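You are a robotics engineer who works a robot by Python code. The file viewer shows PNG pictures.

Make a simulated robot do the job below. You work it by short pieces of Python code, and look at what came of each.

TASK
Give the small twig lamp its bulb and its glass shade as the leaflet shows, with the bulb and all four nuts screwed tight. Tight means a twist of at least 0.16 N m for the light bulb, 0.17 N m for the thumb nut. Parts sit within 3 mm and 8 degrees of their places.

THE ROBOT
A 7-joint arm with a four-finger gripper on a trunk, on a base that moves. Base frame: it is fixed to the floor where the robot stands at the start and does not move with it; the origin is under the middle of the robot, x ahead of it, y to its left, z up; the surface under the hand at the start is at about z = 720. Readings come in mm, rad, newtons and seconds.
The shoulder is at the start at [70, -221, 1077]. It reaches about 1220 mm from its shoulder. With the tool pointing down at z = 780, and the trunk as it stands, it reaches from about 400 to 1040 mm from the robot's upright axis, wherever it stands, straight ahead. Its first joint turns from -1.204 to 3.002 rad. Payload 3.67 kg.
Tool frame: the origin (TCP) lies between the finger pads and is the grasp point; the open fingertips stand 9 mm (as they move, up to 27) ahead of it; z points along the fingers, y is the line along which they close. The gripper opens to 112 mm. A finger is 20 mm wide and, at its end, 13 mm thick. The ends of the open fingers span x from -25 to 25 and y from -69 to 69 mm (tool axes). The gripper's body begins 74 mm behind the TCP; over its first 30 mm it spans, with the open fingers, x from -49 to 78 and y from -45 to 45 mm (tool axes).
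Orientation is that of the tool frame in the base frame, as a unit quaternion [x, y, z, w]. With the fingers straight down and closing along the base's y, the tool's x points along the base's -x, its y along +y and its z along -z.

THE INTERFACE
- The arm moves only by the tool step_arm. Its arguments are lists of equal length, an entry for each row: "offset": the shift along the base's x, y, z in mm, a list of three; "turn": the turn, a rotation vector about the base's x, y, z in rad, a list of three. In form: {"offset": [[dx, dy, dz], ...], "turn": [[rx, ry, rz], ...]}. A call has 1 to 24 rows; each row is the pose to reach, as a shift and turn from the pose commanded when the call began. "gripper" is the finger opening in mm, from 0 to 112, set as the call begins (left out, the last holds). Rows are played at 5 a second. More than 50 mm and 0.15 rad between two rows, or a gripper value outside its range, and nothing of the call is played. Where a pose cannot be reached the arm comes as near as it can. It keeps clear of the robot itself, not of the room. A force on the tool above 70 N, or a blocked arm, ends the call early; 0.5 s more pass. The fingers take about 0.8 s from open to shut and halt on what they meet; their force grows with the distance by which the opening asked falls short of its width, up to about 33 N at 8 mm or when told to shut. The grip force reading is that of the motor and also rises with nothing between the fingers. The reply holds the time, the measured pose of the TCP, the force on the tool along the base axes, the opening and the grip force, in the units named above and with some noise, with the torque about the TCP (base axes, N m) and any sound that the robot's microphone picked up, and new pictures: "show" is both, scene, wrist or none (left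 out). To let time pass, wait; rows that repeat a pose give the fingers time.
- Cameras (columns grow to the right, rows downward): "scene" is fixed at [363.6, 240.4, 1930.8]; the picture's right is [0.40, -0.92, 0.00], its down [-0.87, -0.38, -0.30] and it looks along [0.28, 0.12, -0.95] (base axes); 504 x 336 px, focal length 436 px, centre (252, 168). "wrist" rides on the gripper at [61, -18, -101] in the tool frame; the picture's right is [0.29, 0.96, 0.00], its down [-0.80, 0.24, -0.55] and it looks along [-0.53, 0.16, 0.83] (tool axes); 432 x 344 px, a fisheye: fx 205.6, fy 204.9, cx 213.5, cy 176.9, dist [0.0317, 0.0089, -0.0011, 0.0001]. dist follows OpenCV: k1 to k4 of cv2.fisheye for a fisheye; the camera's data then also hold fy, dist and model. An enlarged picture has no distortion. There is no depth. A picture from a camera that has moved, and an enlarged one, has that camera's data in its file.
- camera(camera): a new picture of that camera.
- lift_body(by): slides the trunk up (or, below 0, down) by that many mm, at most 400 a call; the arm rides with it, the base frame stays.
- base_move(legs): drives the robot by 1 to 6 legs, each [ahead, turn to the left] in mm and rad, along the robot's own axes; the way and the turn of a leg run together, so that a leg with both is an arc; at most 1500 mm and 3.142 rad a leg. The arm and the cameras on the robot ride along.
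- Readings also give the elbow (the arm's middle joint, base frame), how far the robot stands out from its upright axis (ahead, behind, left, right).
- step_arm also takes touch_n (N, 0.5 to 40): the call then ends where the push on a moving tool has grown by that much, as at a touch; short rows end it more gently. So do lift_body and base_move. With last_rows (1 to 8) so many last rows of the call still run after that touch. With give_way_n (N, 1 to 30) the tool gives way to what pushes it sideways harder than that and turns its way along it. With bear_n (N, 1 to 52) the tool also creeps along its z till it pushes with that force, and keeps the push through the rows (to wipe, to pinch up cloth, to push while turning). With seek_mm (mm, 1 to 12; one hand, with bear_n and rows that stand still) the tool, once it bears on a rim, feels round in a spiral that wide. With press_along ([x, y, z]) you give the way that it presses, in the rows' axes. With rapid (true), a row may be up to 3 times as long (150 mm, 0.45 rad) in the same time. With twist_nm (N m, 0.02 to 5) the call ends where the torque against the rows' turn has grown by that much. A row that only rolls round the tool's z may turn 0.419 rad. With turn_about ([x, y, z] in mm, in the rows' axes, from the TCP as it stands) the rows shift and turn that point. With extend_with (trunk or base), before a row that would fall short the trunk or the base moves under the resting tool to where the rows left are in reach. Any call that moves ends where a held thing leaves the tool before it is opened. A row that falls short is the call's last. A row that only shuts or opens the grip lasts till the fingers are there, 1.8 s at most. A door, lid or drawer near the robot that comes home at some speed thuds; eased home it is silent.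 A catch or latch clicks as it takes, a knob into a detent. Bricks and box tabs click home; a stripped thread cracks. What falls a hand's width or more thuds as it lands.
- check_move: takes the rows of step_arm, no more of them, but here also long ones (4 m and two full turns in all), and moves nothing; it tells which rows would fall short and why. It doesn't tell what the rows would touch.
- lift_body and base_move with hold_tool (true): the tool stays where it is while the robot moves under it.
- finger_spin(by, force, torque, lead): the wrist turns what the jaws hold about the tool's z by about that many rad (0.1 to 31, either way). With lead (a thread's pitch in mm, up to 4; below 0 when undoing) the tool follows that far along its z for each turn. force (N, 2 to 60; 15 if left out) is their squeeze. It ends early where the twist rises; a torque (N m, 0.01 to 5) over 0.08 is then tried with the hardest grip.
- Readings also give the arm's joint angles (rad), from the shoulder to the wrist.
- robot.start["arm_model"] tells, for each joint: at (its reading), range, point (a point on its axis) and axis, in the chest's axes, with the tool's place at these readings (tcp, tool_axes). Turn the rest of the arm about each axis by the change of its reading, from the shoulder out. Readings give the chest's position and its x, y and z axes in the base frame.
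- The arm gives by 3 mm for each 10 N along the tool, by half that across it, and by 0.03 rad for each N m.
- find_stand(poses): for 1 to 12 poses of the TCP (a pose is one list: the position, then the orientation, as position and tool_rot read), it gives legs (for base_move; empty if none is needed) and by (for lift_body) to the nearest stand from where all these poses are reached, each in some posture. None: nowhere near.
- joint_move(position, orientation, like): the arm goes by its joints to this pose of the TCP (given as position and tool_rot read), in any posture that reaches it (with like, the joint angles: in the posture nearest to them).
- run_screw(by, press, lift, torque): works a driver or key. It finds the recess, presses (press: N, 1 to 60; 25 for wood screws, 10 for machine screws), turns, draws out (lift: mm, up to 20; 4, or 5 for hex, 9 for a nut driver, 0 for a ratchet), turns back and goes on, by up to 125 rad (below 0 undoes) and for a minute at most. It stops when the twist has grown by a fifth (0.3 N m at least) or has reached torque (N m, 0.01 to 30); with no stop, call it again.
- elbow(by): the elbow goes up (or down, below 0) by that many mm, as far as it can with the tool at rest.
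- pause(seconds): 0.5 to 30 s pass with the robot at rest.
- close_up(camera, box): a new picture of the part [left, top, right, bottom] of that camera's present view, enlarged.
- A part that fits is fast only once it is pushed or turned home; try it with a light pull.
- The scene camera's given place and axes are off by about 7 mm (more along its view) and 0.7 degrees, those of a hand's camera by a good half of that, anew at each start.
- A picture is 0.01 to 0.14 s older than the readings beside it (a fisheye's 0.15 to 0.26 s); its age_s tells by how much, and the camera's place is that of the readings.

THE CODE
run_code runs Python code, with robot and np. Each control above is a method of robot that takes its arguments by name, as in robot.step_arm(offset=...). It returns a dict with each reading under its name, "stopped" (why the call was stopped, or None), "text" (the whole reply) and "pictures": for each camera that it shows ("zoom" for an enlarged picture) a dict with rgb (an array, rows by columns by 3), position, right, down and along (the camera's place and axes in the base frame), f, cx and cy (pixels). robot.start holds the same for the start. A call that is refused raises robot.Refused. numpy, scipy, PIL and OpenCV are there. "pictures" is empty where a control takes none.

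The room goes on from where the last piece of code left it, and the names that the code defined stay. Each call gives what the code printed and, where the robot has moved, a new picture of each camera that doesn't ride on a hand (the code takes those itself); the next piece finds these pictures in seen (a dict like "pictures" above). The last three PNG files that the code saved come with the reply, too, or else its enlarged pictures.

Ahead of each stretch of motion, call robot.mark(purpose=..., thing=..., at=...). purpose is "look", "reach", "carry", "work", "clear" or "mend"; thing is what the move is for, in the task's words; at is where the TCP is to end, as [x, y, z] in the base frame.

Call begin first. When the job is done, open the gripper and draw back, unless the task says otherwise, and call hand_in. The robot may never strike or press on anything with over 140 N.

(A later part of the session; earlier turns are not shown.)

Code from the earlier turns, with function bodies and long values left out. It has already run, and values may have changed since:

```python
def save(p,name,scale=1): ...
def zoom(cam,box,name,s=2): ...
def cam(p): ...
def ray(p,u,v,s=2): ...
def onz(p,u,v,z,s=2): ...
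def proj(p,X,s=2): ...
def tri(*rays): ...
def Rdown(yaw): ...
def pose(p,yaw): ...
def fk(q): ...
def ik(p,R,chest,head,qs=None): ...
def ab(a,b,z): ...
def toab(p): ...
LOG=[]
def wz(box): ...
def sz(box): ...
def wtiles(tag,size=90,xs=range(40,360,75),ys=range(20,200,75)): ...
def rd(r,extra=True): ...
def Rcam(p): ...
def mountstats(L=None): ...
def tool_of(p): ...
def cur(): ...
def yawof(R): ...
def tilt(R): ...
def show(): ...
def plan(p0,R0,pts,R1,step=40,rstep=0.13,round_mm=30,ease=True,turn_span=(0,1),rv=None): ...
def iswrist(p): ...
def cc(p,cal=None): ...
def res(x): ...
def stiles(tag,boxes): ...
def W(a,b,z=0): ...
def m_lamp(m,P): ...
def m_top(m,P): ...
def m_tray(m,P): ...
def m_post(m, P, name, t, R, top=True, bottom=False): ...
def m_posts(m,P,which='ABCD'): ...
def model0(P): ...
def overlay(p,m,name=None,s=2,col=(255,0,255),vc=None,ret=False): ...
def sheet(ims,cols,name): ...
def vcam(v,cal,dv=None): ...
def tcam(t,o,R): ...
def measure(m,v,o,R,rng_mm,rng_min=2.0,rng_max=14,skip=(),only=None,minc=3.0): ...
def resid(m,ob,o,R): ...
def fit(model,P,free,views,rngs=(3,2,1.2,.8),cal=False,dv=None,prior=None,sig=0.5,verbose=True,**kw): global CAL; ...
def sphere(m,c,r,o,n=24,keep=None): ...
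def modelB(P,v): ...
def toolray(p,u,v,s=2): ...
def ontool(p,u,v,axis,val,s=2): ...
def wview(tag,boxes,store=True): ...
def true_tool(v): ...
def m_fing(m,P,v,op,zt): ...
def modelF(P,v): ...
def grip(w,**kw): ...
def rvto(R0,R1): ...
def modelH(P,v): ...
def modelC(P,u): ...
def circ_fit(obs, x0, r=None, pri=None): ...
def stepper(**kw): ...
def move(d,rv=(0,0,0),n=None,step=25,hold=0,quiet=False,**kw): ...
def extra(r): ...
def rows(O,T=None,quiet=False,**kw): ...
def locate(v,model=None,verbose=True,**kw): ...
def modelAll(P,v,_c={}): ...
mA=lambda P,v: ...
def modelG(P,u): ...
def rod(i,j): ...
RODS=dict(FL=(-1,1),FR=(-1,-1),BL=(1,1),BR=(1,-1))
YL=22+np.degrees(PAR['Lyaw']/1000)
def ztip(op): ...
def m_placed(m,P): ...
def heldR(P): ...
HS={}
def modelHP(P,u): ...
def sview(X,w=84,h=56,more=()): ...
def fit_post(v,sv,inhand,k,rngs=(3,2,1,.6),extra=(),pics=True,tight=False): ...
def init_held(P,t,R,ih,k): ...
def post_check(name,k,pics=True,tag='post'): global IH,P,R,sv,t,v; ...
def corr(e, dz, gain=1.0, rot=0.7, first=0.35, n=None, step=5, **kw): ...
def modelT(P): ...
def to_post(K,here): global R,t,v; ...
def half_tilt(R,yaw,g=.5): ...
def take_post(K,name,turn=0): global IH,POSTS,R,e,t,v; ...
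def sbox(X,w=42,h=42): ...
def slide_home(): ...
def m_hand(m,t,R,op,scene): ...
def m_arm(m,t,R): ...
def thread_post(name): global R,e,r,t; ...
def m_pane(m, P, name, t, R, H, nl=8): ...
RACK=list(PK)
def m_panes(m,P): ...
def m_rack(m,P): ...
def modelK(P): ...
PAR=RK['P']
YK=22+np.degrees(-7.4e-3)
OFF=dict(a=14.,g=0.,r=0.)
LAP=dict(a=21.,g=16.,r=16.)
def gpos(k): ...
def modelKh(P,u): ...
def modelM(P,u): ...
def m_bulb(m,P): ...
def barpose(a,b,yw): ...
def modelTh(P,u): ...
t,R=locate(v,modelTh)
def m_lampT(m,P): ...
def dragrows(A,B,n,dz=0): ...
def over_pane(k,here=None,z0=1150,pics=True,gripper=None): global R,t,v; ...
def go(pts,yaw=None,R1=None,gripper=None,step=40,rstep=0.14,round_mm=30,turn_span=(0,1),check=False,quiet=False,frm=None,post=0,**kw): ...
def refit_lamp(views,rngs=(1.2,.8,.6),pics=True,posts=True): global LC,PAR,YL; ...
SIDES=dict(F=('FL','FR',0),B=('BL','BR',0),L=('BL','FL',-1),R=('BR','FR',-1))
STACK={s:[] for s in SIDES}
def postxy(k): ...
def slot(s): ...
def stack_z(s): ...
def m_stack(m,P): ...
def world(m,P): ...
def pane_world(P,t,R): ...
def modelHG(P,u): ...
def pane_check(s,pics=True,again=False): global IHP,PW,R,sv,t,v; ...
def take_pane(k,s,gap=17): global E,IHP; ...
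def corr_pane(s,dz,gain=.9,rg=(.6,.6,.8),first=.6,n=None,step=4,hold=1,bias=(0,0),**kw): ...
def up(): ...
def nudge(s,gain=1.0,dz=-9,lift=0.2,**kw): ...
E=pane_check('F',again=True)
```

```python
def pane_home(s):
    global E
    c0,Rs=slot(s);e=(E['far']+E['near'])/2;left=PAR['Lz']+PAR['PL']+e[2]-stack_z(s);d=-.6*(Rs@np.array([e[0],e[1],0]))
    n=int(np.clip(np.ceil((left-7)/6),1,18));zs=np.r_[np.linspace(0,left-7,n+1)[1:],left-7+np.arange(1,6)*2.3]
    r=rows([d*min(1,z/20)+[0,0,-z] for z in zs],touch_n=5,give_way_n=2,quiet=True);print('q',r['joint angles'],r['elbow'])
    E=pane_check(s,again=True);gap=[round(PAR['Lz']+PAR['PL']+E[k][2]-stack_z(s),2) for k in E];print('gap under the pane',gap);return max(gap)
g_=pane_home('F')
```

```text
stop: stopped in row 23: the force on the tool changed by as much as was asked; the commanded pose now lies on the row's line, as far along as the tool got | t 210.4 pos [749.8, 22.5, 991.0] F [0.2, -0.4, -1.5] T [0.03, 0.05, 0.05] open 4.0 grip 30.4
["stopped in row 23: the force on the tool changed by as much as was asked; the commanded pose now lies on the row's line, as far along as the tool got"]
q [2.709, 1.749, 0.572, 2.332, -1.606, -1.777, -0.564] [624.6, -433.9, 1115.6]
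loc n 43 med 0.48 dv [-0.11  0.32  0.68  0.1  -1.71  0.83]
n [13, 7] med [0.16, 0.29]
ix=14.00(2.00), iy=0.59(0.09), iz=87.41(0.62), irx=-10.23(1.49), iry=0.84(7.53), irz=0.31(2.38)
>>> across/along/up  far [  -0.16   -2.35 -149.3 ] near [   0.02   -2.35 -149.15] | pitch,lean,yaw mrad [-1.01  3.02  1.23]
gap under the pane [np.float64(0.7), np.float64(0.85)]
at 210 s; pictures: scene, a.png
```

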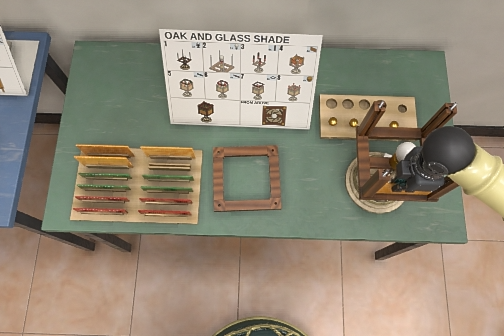

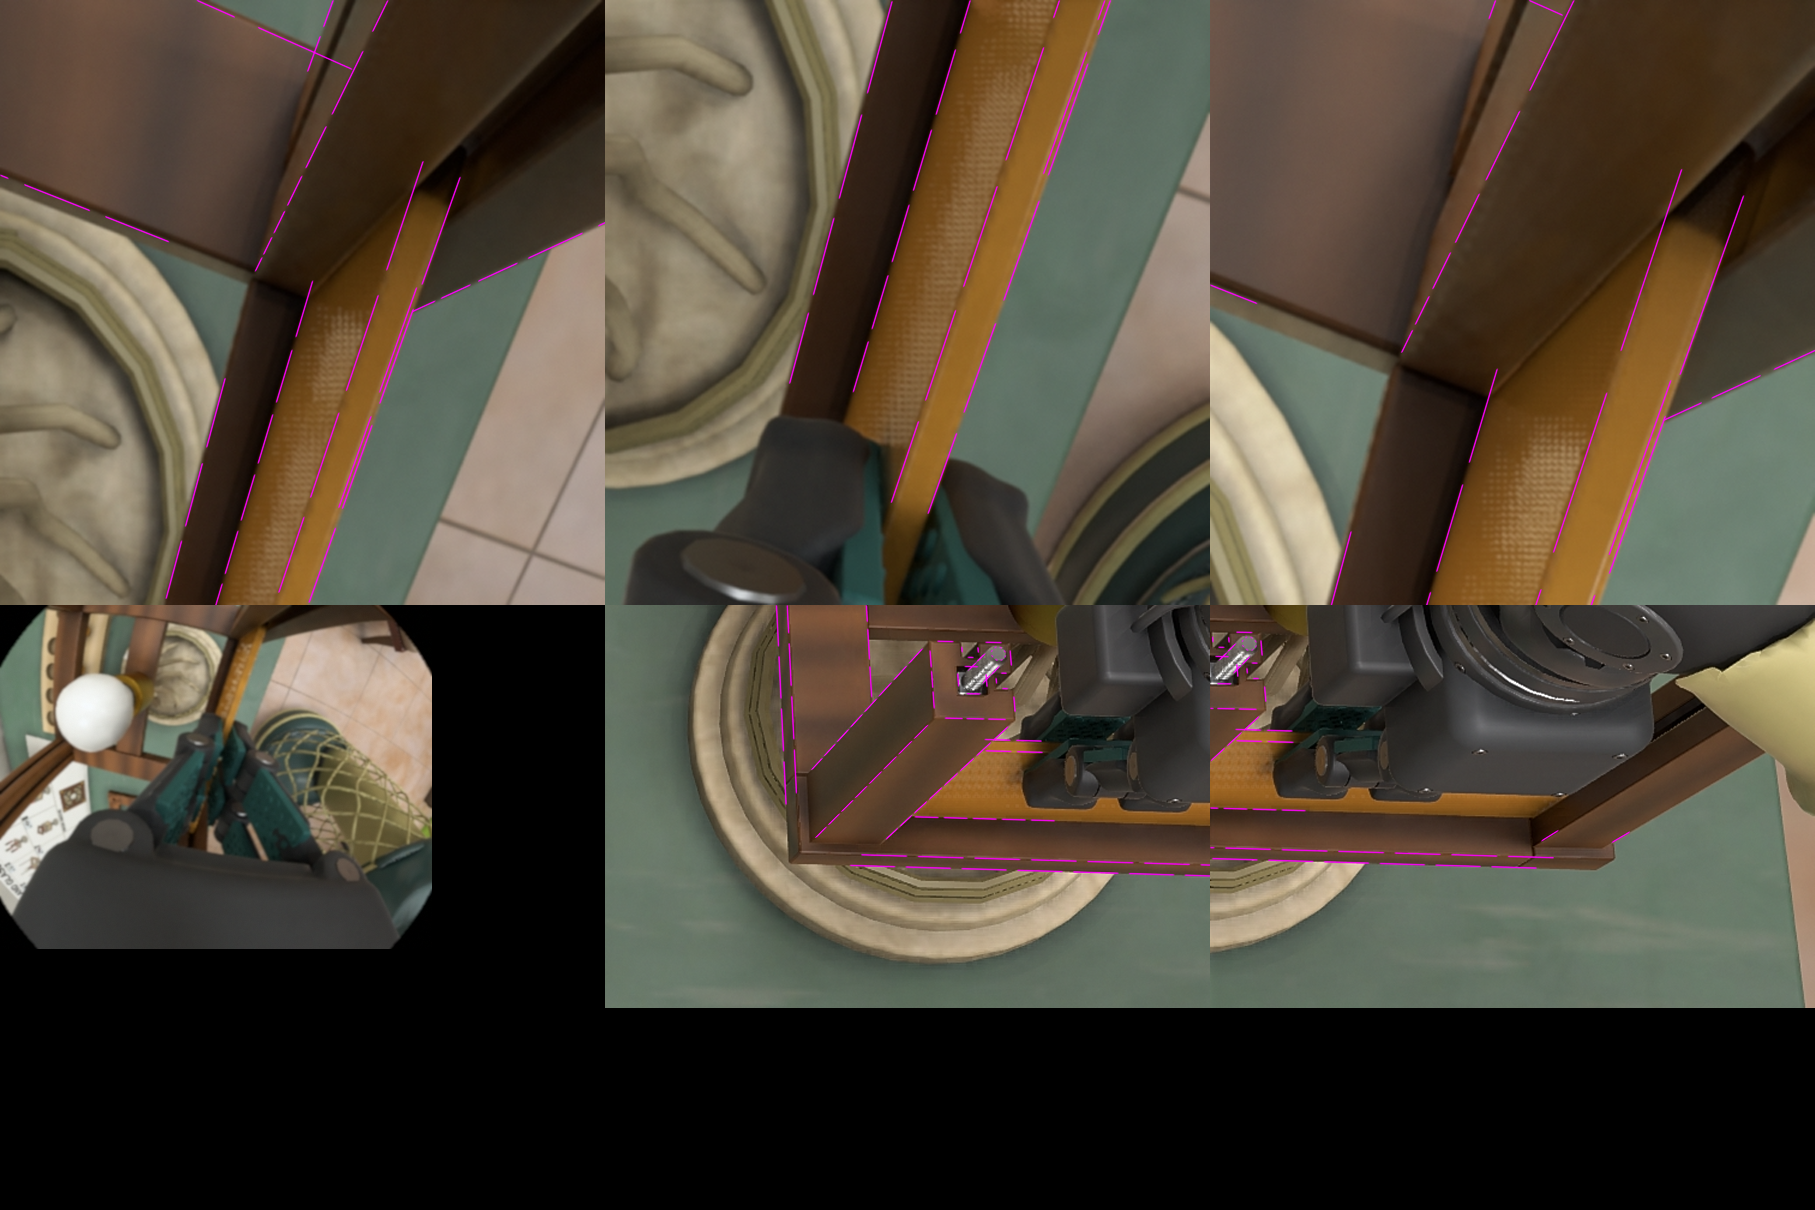

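```python
def release(s):
    global t
    robot.mark(purpose='clear',thing='glass pane',at=[float(t[0]),float(t[1]),1150.])
    r=grip(22,quiet=True);assert r['opening']>18;STACK[s].append(HS['c'])
def take_pane(k,s,gap=30):
    global IHP,E
    go(gpos(k),R1=R if abs(tilt(R)).max()<.4 else half_tilt(R,YK+90),frm=(t,R),step=16,touch_n=6,quiet=True)
    assert LOG[-1][0]['stopped'] is None
    r=grip(0,quiet=True);assert 1<r['opening']<7
    c=k[0];RACK.remove(k);iz=27-LAP[c]+PAR['H'+c]
    IHP=dict(ix=OFF[c],iy=0.,iz=iz,irx=0.,iry=0.,irz=0.);HS['c']=c
    HS['pri']=dict(ix=(OFF[c],2),iy=(0.2,.8),iz=(iz,1.2),irx=(0,15),iry=(0,6),irz=(0.5,2.5))
    c0,Rs=slot(s);top=PAR['Lz']+PAR['PL'];tgt=c0+Rs[:,1]*OFF[c];T_=toab(tgt);p0=toab(cur()[0])
    robot.mark(purpose='carry',thing='glass pane',at=(tgt+[0,0,stack_z(s)+iz]).tolist())
    zc=top+62+iz
    pts=[W(p0[0],p0[1],p0[2]+95),W(p0[0]*.3+T_[0]*.7,20,zc+5),W(T_[0],T_[1],zc+3),W(T_[0],T_[1],top+gap+iz)]
    go(pts,R1=half_tilt(cur()[1],YL+90+90*SIDES[s][2]),round_mm=45,step=49,turn_span=(.12,.8),post=1)
    E=pane_check(s)
    HS['pri']={k:(IHP[k],sg) for k,sg in dict(ix=.5,iy=.4,iz=.6,irx=4,iry=4,irz=1.5).items()}
release('F')
over_pane('a1R',t)
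SLv=stiles('lamp4',[(350,95),(390,95),(345,155),(390,150),(365,125)]);refit_lamp([SLv])
```

```text
stop: None | t 211.0 pos [749.8, 22.8, 991.3] F [-1.0, 0.1, -0.1] T [-0.05, 0.0, -0.04] open 22.0 grip 0.1
['mean force: [0.12, -0.07, -0.03]']
stop: None | t 216.3 pos [655.9, 633.1, 847.3] F [0.3, 0.1, 0.4] T [0.0, -0.04, 0.01] open 22.0 grip 0.1
tcp [658.61 633.06 847.97] ab [847.8  340.24 847.97] yaw 111.57 tilt [ 0.21 -0.02]
q [1.834, 0.229, 0.934, 1.513, -1.241, -1.035, -0.122] elbow [726.5, 218.4, 1303.6]
n 77 med 0.26 dv [-0.85 -0.15 -0.87 -1.41 -0.3   0.66] | true [846.89 340.26 847.02] yaw 111.61 tilt [ 0.23 -0.1 ]
grasp point - tcp [ -1.47   2.3  -36.22]
n [135] med [0.15]
La=784.09(0.09), Lb=-272.97(0.08), Lyaw=-5.59(1.16), FLda=0.00(0.50), FLdb=0.00(0.50), FLdy=0.00(60.00), FRda=-0.27(0.13), FRdb=0.15(0.17), FRdy=16.14(7.64), BLda=-0.05(0.43), BLdb=-0.11(0.35), BLdy=7.32(49.68), BRda=0.38(0.14), BRdb=0.10(0.16), BRdy=20.70(8.82)
at 216 s; pictures: scene, a.png, b.png
```

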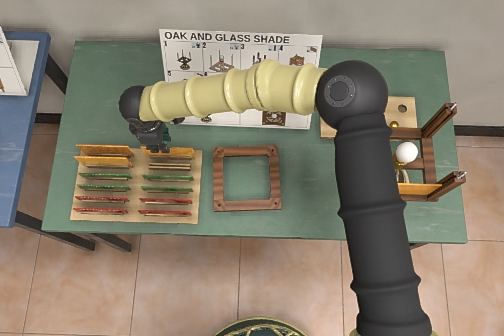

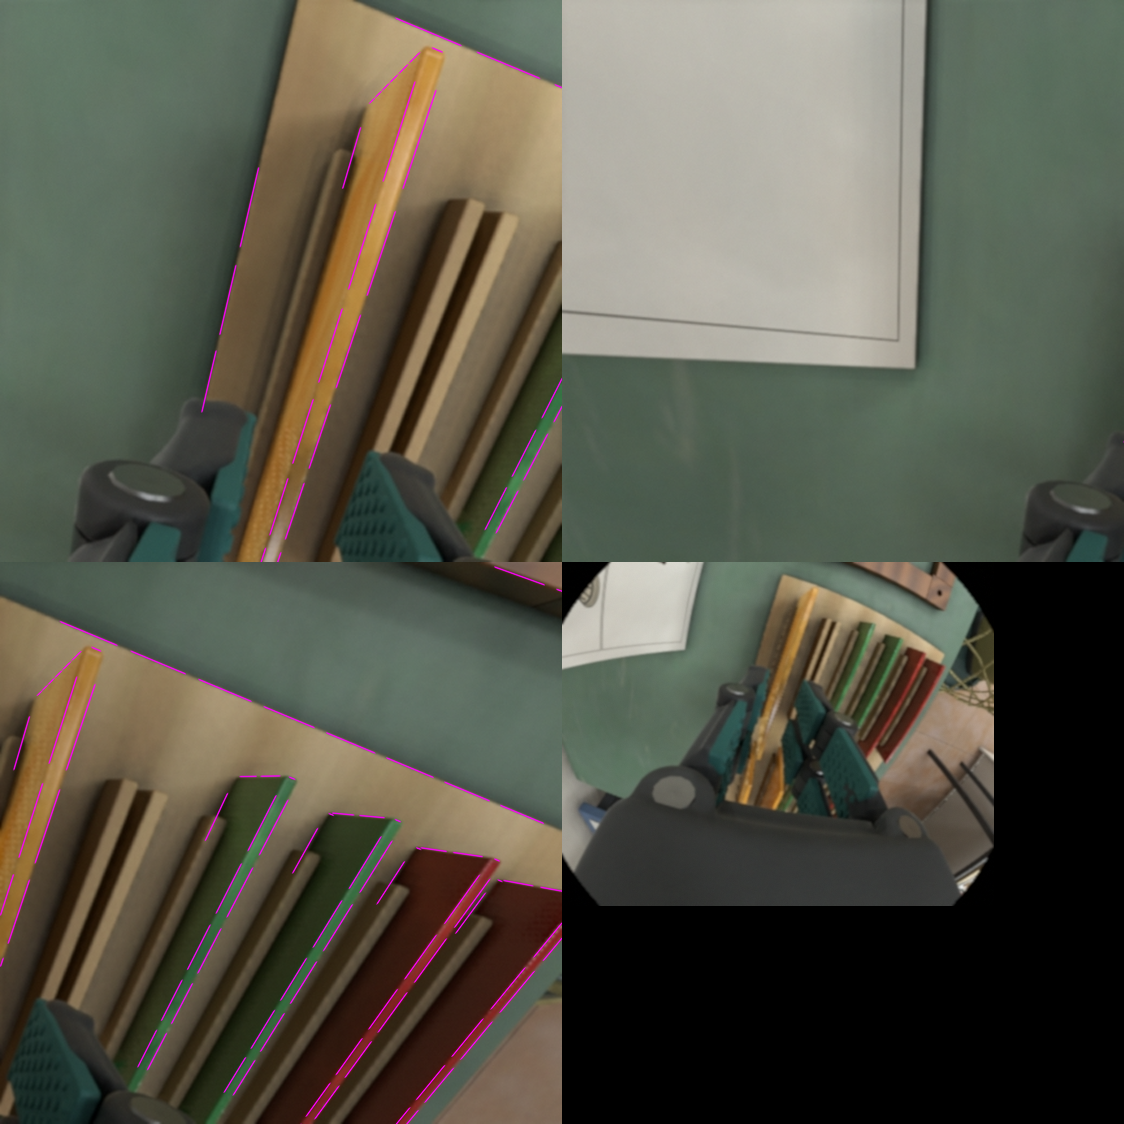

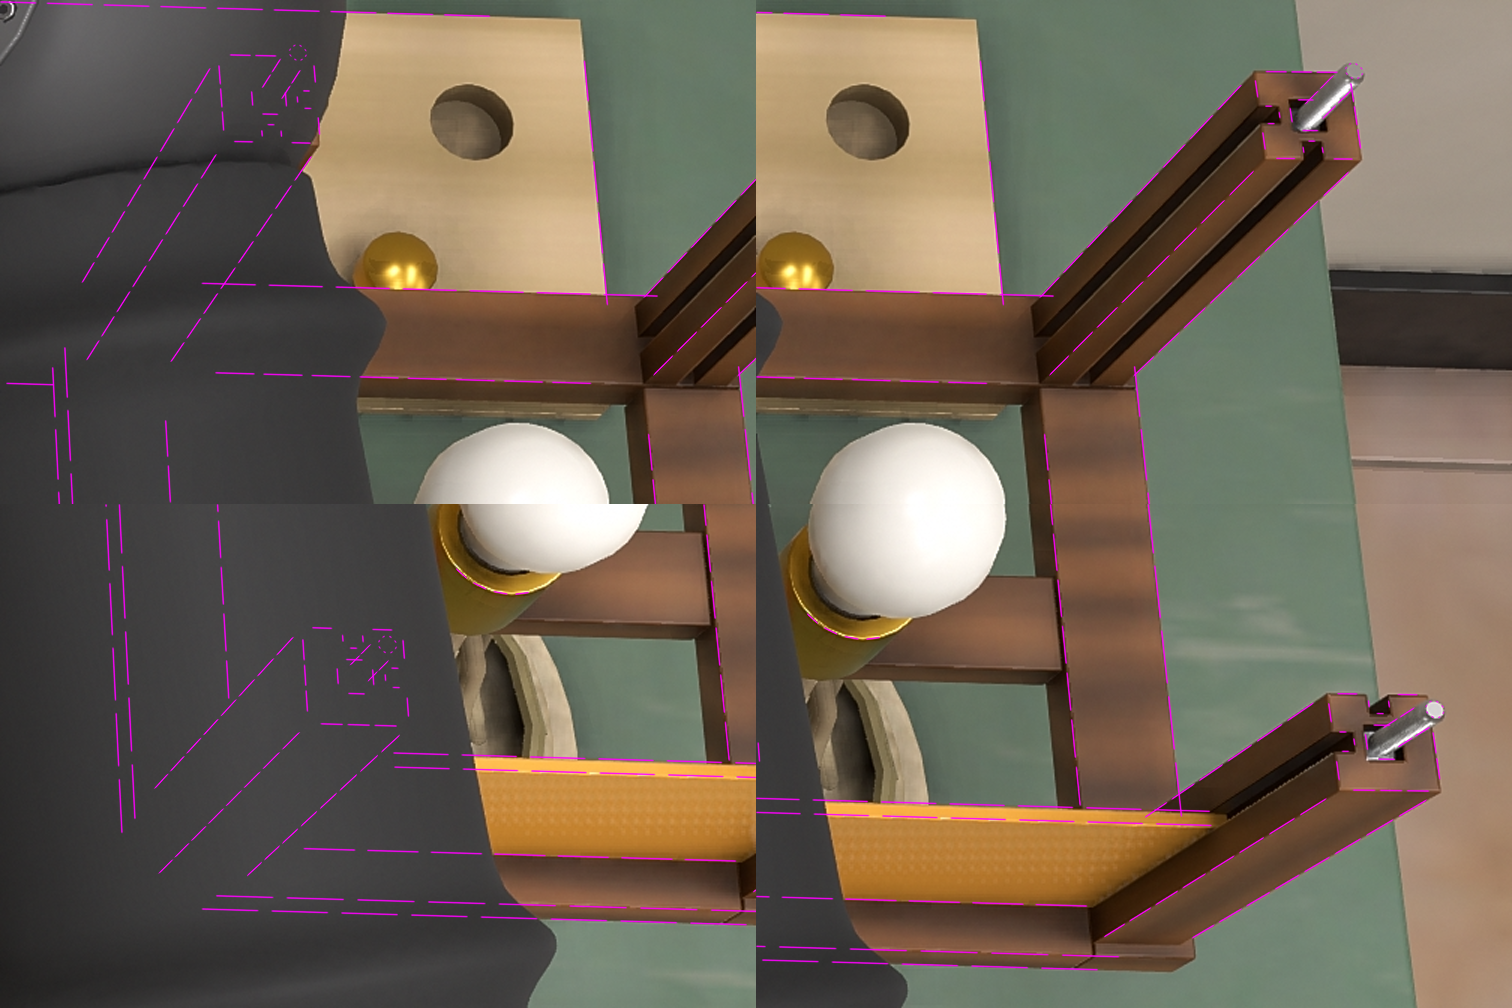

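```python
PAR.update(FLda=-.23,FLdb=.16,FLdy=8.6,BLda=-.3,BLdb=.09,BLdy=-17.5,La=784.12,Lb=-273.0,Lyaw=-6.0);LC=W(PAR['La'],PAR['Lb'],0)
def refit_lamp(views,rngs=(1.2,.8,.6),pics=True,posts=True,verbose=True):
    global PAR,LC,YL
    fr=['La','Lb','Lyaw']+([k+s for k in RODS for s in('da','db','dy')] if posts else [])
    pri={k+s:(PAR[k+s],.3 if s!='dy' else 20) for k in RODS for s in('da','db','dy')}
    t_,R_=cur()
    def mod(P):
        m=M();world(m,P);m_hand(m,t_,R_,20,True);return m.done()
    R_=fit(lambda P:mod(P),PAR,fr,views,rngs=rngs,prior=pri,only=['lamp','stud','tip','sock','pp'],verbose=verbose) if False else None
    tt,RR=cur()
    def mod2(P):
        m=M();world(m,P);m_hand(m,tt,RR,20,True);return m.done()
    F_=fit(mod2,PAR,fr,views,rngs=rngs,prior=pri,only=['lamp','stud','tip','sock','pp'],verbose=verbose);PAR=F_['P'];LC=W(PAR['La'],PAR['Lb'],0);YL=22+np.degrees(PAR['Lyaw']/1000)
    if pics: sheet([overlay(x,F_['m'][0],s=1.3,ret=True) for x in views[0]['tiles'][:4]],2,'b.png')
take_pane('a1R','B')
```

```text
stop: None | t 218.1 pos [654.0, 635.3, 808.9] F [0.2, 0.3, -0.2] T [0.01, -0.02, -0.05] open 22.0 grip 0.0
q [1.782, 0.208, 0.916, 1.487, -1.271, -1.002, -0.112] elbow [726.3, 230.5, 1279.0]
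stop: None | t 218.9 pos [654.2, 635.3, 808.8] F [0.6, -0.1, -0.5] T [0.02, -0.02, 0.02] open 3.9 grip 30.5
['mean force: [0.11, 0.16, -0.15]']
stop: None | t 223.8 pos [894.2, 81.7, 1172.3] F [-0.7, 1.0, -0.9] T [0.02, 0.01, 0.02] open 3.9 grip 31.1
tcp [ 895.72   83.05 1171.44] ab [ 861.61 -258.54 1171.44] yaw 111.54 tilt [0.15 0.13]
q [2.545, 1.323, 0.85, 1.885, -1.304, -1.726, -0.731] elbow [696.4, -345.8, 1309.7]
loc n 158 med 0.37 dv [-0.37 -0.85 -0.73 -2.32 -1.27  1.01]
n [22, 38] med [0.36, 0.25]
ix=15.41(0.14), iy=-0.53(0.08), iz=84.75(0.21), irx=6.45(1.08), iry=0.42(2.52), irz=0.39(1.19)
>>> across/along/up  far [-1.92 -1.63 32.11] near [-2.69 -1.63 32.37] | pitch,lean,yaw mrad [ -1.89 -10.07  -5.33]
at 224 s; pictures: scene, a.png
```

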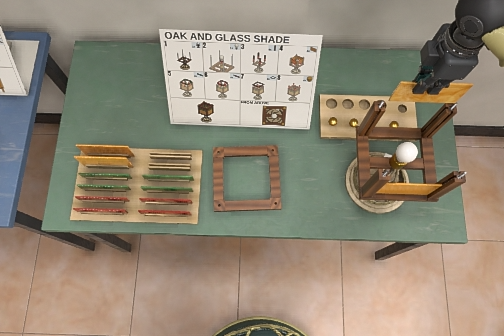

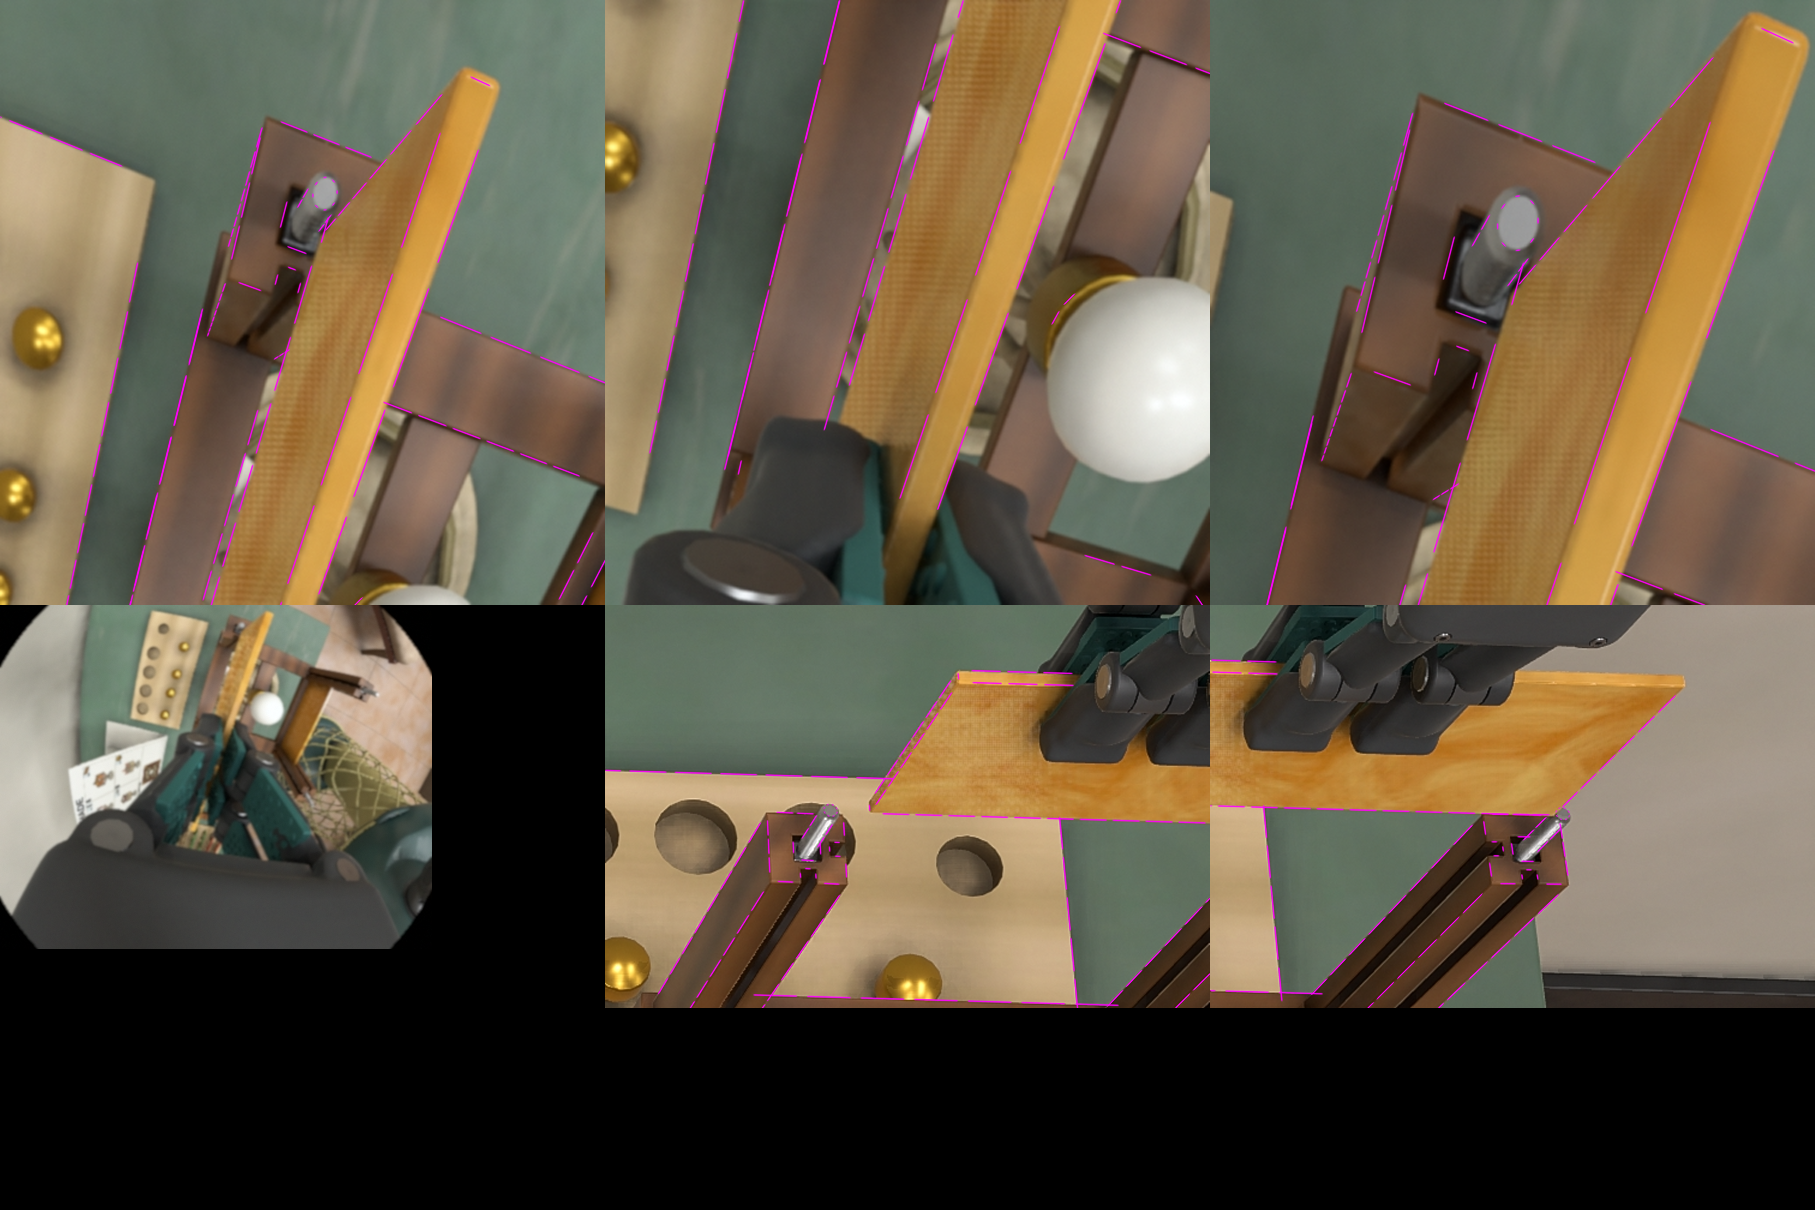

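```python
r=corr_pane('B',11-up(),gain=.9,rg=(.5,.6,.9),first=.4,step=6);E=pane_check('B',again=True,pics=False)
r=corr_pane('B',3-up(),gain=.9,rg=(0,0,.8),first=.5);E=pane_check('B',again=True)
```

```text
cmd [2.51 1.46 0.  ] -21.105748447320366 [0.   6.04 4.8 ]
stop: None | t 225.0 pos [898.8, 85.3, 1148.4] F [-0.8, 0.4, -1.7] T [0.01, 0.02, 0.01] open 3.9 grip 30.9
loc n 149 med 0.39 dv [-0.05  1.33  0.81 -1.46 -2.58  2.04]
n [20, 37] med [0.23, 0.42]
ix=15.70(0.13), iy=-0.39(0.08), iz=86.09(0.23), irx=7.93(1.16), iry=0.25(2.37), irz=0.07(1.02)
>>> across/along/up  far [-0.02  0.83 11.25] near [ 0.27  0.83 11.5 ] | pitch,lean,yaw mrad [-1.73 -3.85  1.98]
cmd [-0.11 -0.75  0.  ] -8.249424174168325 [0. 0. 0.]
stop: None | t 226.1 pos [897.8, 83.5, 1139.7] F [-0.5, -0.2, -1.7] T [0.01, 0.01, 0.0] open 3.9 grip 30.6
loc n 136 med 0.3 dv [ 0.67  0.96 -0.7  -1.55 -1.11 -0.84]
n [21, 37] med [0.2, 0.25]
ix=15.61(0.13), iy=-0.45(0.07), iz=84.92(0.20), irx=5.79(0.96), iry=0.09(2.32), irz=0.71(1.00)
>>> across/along/up  far [ 0.46 -0.26  0.96] near [ 0.7  -0.26  1.02] | pitch,lean,yaw mrad [-0.4  -2.19  1.7 ]
at 226 s; pictures: scene, a.png
```

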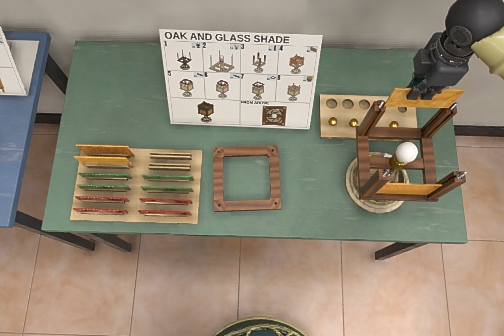

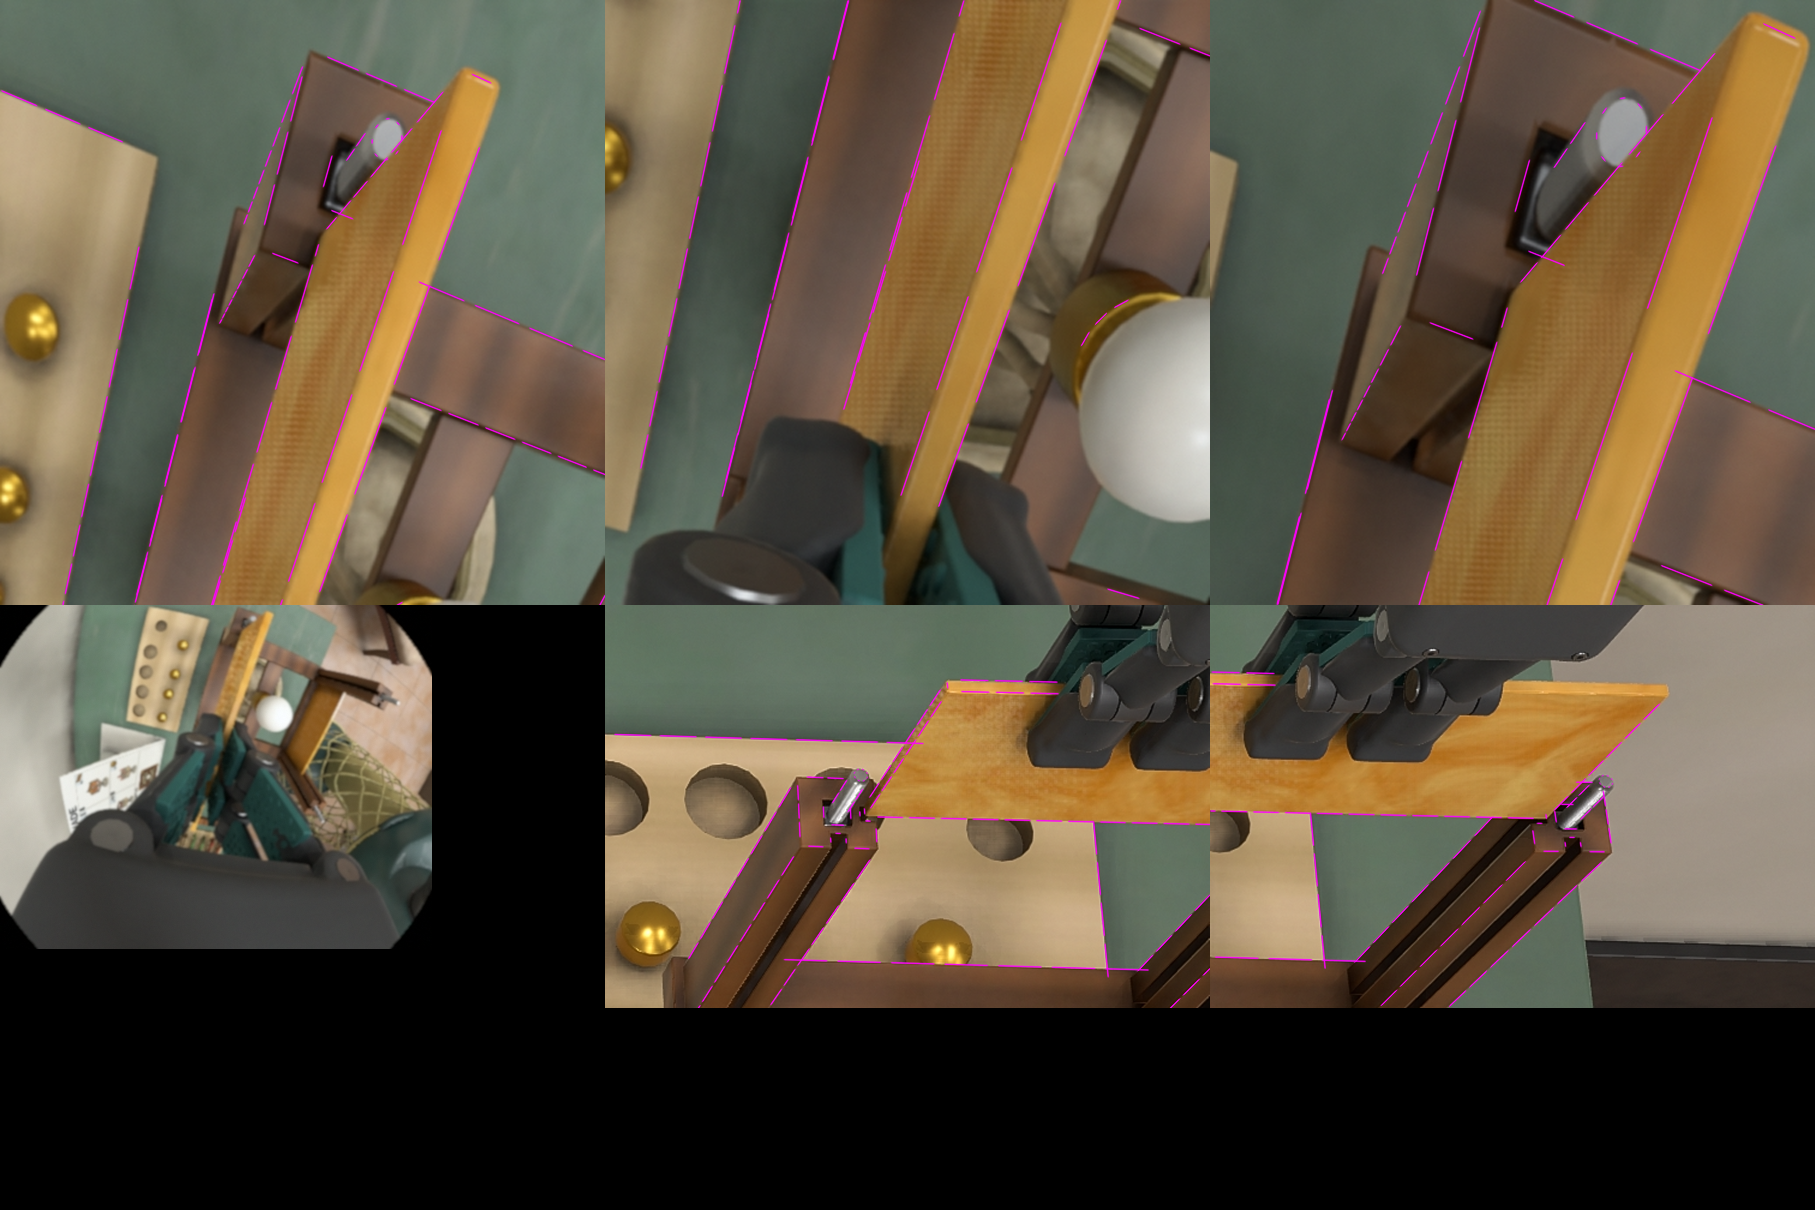

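```python
def nudge(s,gain=1.0,dz=-9,lift=0.0,**kw):
    c0,Rs=slot(s);e=(E['far']+E['near'])/2;d=-gain*(Rs@np.array([e[0],e[1]*(1 if abs(e[1])>.4 else 0),0]));yw=(E['far'][0]-E['near'][0])/144
    rv=np.array([0,0,yw if abs(yw)>.0035 else 0]);print('cmd',Rs.T@d,1000*rv[2])
    n=int(np.ceil(-dz/1.5));O=[d*.7+[0,0,lift],d+[0,0,lift]]+[d+[0,0,dz*(i+1)/n] for i in range(n)];O.append(O[-1])
    return rows(O,[rv*.7]+[rv]*(len(O)-1),quiet=True,touch_n=3,**kw)
def enter(s,tries=3):
    global E
    for i in range(tries):
        r=nudge(s,gain=.85 if i==0 else 1.0,dz=-8-max(0,up()),lift=0 if i==0 else .2);E=pane_check(s,again=True)
        if r['stopped'] is None and max(E['far'][2],E['near'][2])<-4: return True
        if max(abs(E['far'][0]),abs(E['near'][0]))>2.5: break
    return False
if enter('B'): g_=pane_home('B')
```

```text
cmd [-0.49 -0.    0.  ] 0
stop: None | t 228.3 pos [899.0, 83.0, 1133.1] F [-0.3, 1.0, -0.8] T [0.01, 0.01, -0.04] open 3.9 grip 30.7
loc n 103 med 0.42 dv [-1.86  1.    0.5  -0.72  0.57 -0.34]
n [21, 31] med [0.25, 0.62]
ix=15.88(0.15), iy=-0.38(0.07), iz=85.19(0.21), irx=6.14(1.05), iry=-1.46(2.46), irz=0.40(1.03)
>>> across/along/up  far [ 1.09 -0.28 -6.35] near [ 1.08 -0.28 -6.66] | pitch,lean,yaw mrad [ 2.12 -0.61 -0.11]
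stop: stopped in row 23: the force on the tool changed by as much as was asked; the commanded pose now lies on the row's line, as far along as the tool got | t 235.3 pos [898.6, 83.5, 989.0] F [0.6, 0.5, -0.1] T [-0.03, 0.02, 0.01] open 3.9 grip 30.7
["stopped in row 23: the force on the tool changed by as much as was asked; the commanded pose now lies on the row's line, as far along as the tool got"]
q [2.354, 1.368, 0.719, 1.951, -1.466, -1.452, -0.728] [703.3, -351.4, 1265.2]
loc n 63 med 0.2 dv [-0.99  0.54 -0.78  0.07 -1.84 -1.24]
n [10, 14] med [0.1, 0.07]
ix=15.41(0.50), iy=-0.37(0.08), iz=84.88(0.26), irx=4.37(1.25), iry=0.29(3.60), irz=0.37(1.27)
>>> across/along/up  far [   0.55   -0.42 -149.7 ] near [   0.75   -0.42 -149.62] | pitch,lean,yaw mrad [-0.54 -0.86  1.43]
gap under the pane [np.float64(0.3), np.float64(0.38)]
at 235 s; pictures: scene, a.png
```

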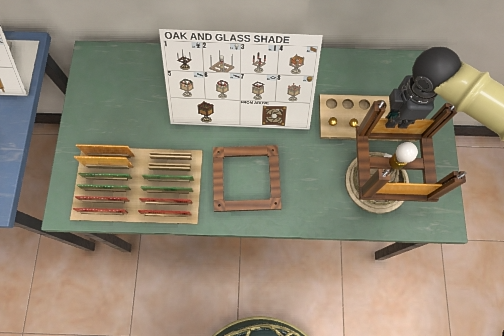

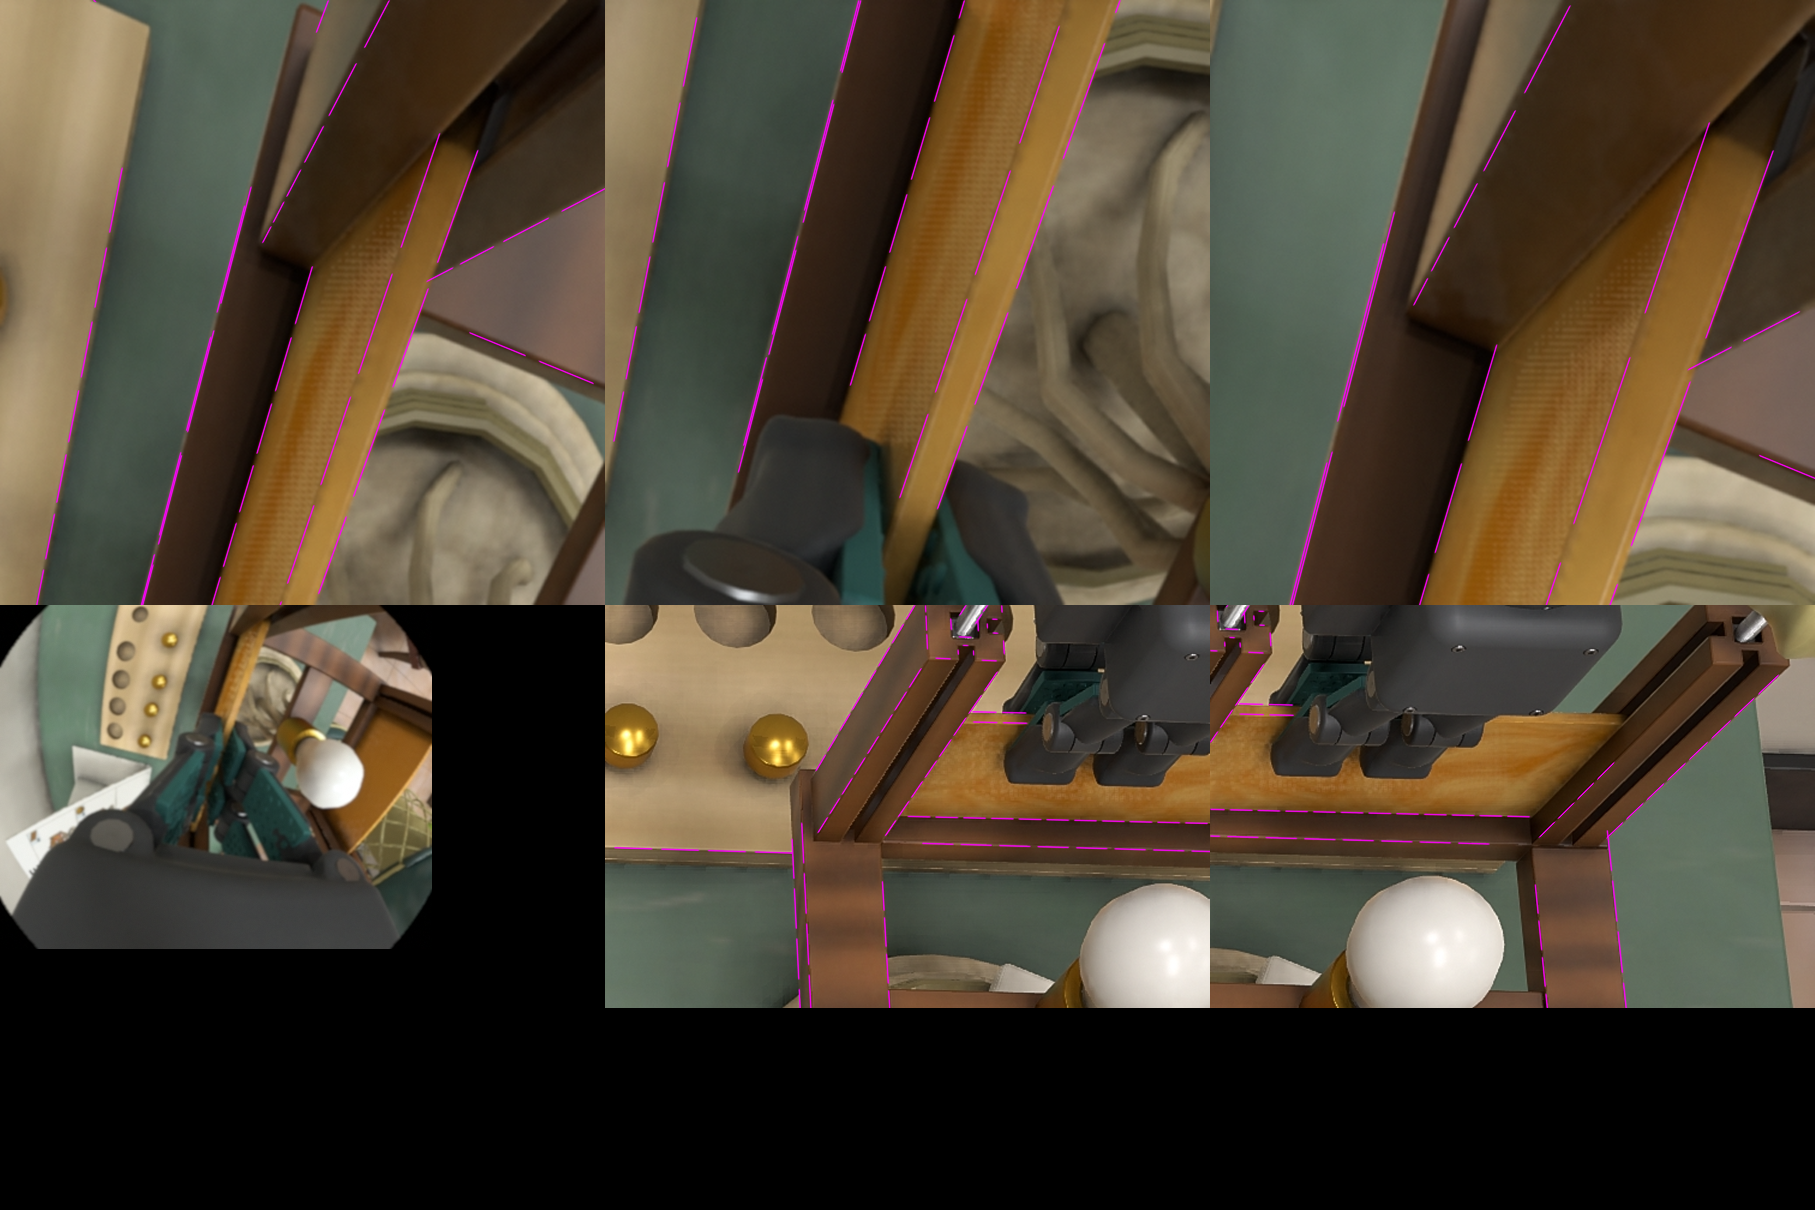

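```python
release('B')
over_pane('a2L',t)
assert np.linalg.norm((gpos('a2L')-t)[:2])<7
take_pane('a2L','L')
```

```text
stop: None | t 235.9 pos [898.2, 84.0, 988.8] F [-0.4, -0.3, 0.5] T [0.0, -0.01, 0.01] open 22.1 grip 0.1
['mean force: [0.21, -0.01, -0.19]']
stop: None | t 241.7 pos [558.8, 788.7, 844.7] F [0.1, 0.6, -0.4] T [0.0, 0.0, 0.0] open 22.1 grip 0.2
tcp [561.59 789.94 844.83] ab [816.61 522.04 844.83] yaw 111.48 tilt [0.27 0.1 ]
q [1.735, -0.094, 0.997, 1.134, -1.143, -1.127, -0.147] elbow [623.6, 351.1, 1259.2]
n 50 med 0.8 dv [-1.71 -0.22 -2.65  0.18 -0.38 -5.54] | true [815.33 522.58 842.18] yaw 111.16 tilt [0.29 0.11]
grasp point - tcp [ -2.62   0.17 -31.38]
stop: None | t 243.4 pos [554.5, 786.6, 815.2] F [-0.1, -0.4, -0.1] T [0.0, 0.02, 0.02] open 22.1 grip 0.1
q [1.7, -0.105, 0.979, 1.127, -1.164, -1.1, -0.138] elbow [619.6, 355.3, 1240.2]
stop: None | t 244.0 pos [556.8, 788.3, 813.6] F [2.8, 0.3, 0.6] T [0.03, -0.15, 0.07] open 3.9 grip 30.8
['mean force: [1.15, 0.93, 0.13]']
stop: None | t 249.3 pos [810.5, 119.4, 1171.2] F [0.5, -0.3, -0.6] T [0.0, 0.04, 0.0] open 3.9 grip 30.8
tcp [ 810.71  121.29 1170.1 ] ab [ 797.11 -191.24 1170.1 ] yaw 21.91 tilt [-0.03  0.42]
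q [2.744, 1.243, 0.635, 2.058, -1.201, -1.611, 0.993] elbow [681.7, -341.7, 1357.8]
loc n 147 med 0.32 dv [-0.97 -0.5  -0.21 -2.13  0.16  0.54]
n [18, 36] med [0.16, 0.31]
ix=13.38(0.18), iy=-0.68(0.08), iz=90.39(0.19), irx=9.60(0.92), iry=-3.91(2.70), irz=0.99(1.37)
>>> across/along/up  far [-1.32 -1.7  26.17] near [-0.76 -1.69 25.42] | pitch,lean,yaw mrad [ 5.18 -4.56  3.84]
at 249 s; pictures: scene, a.png
```

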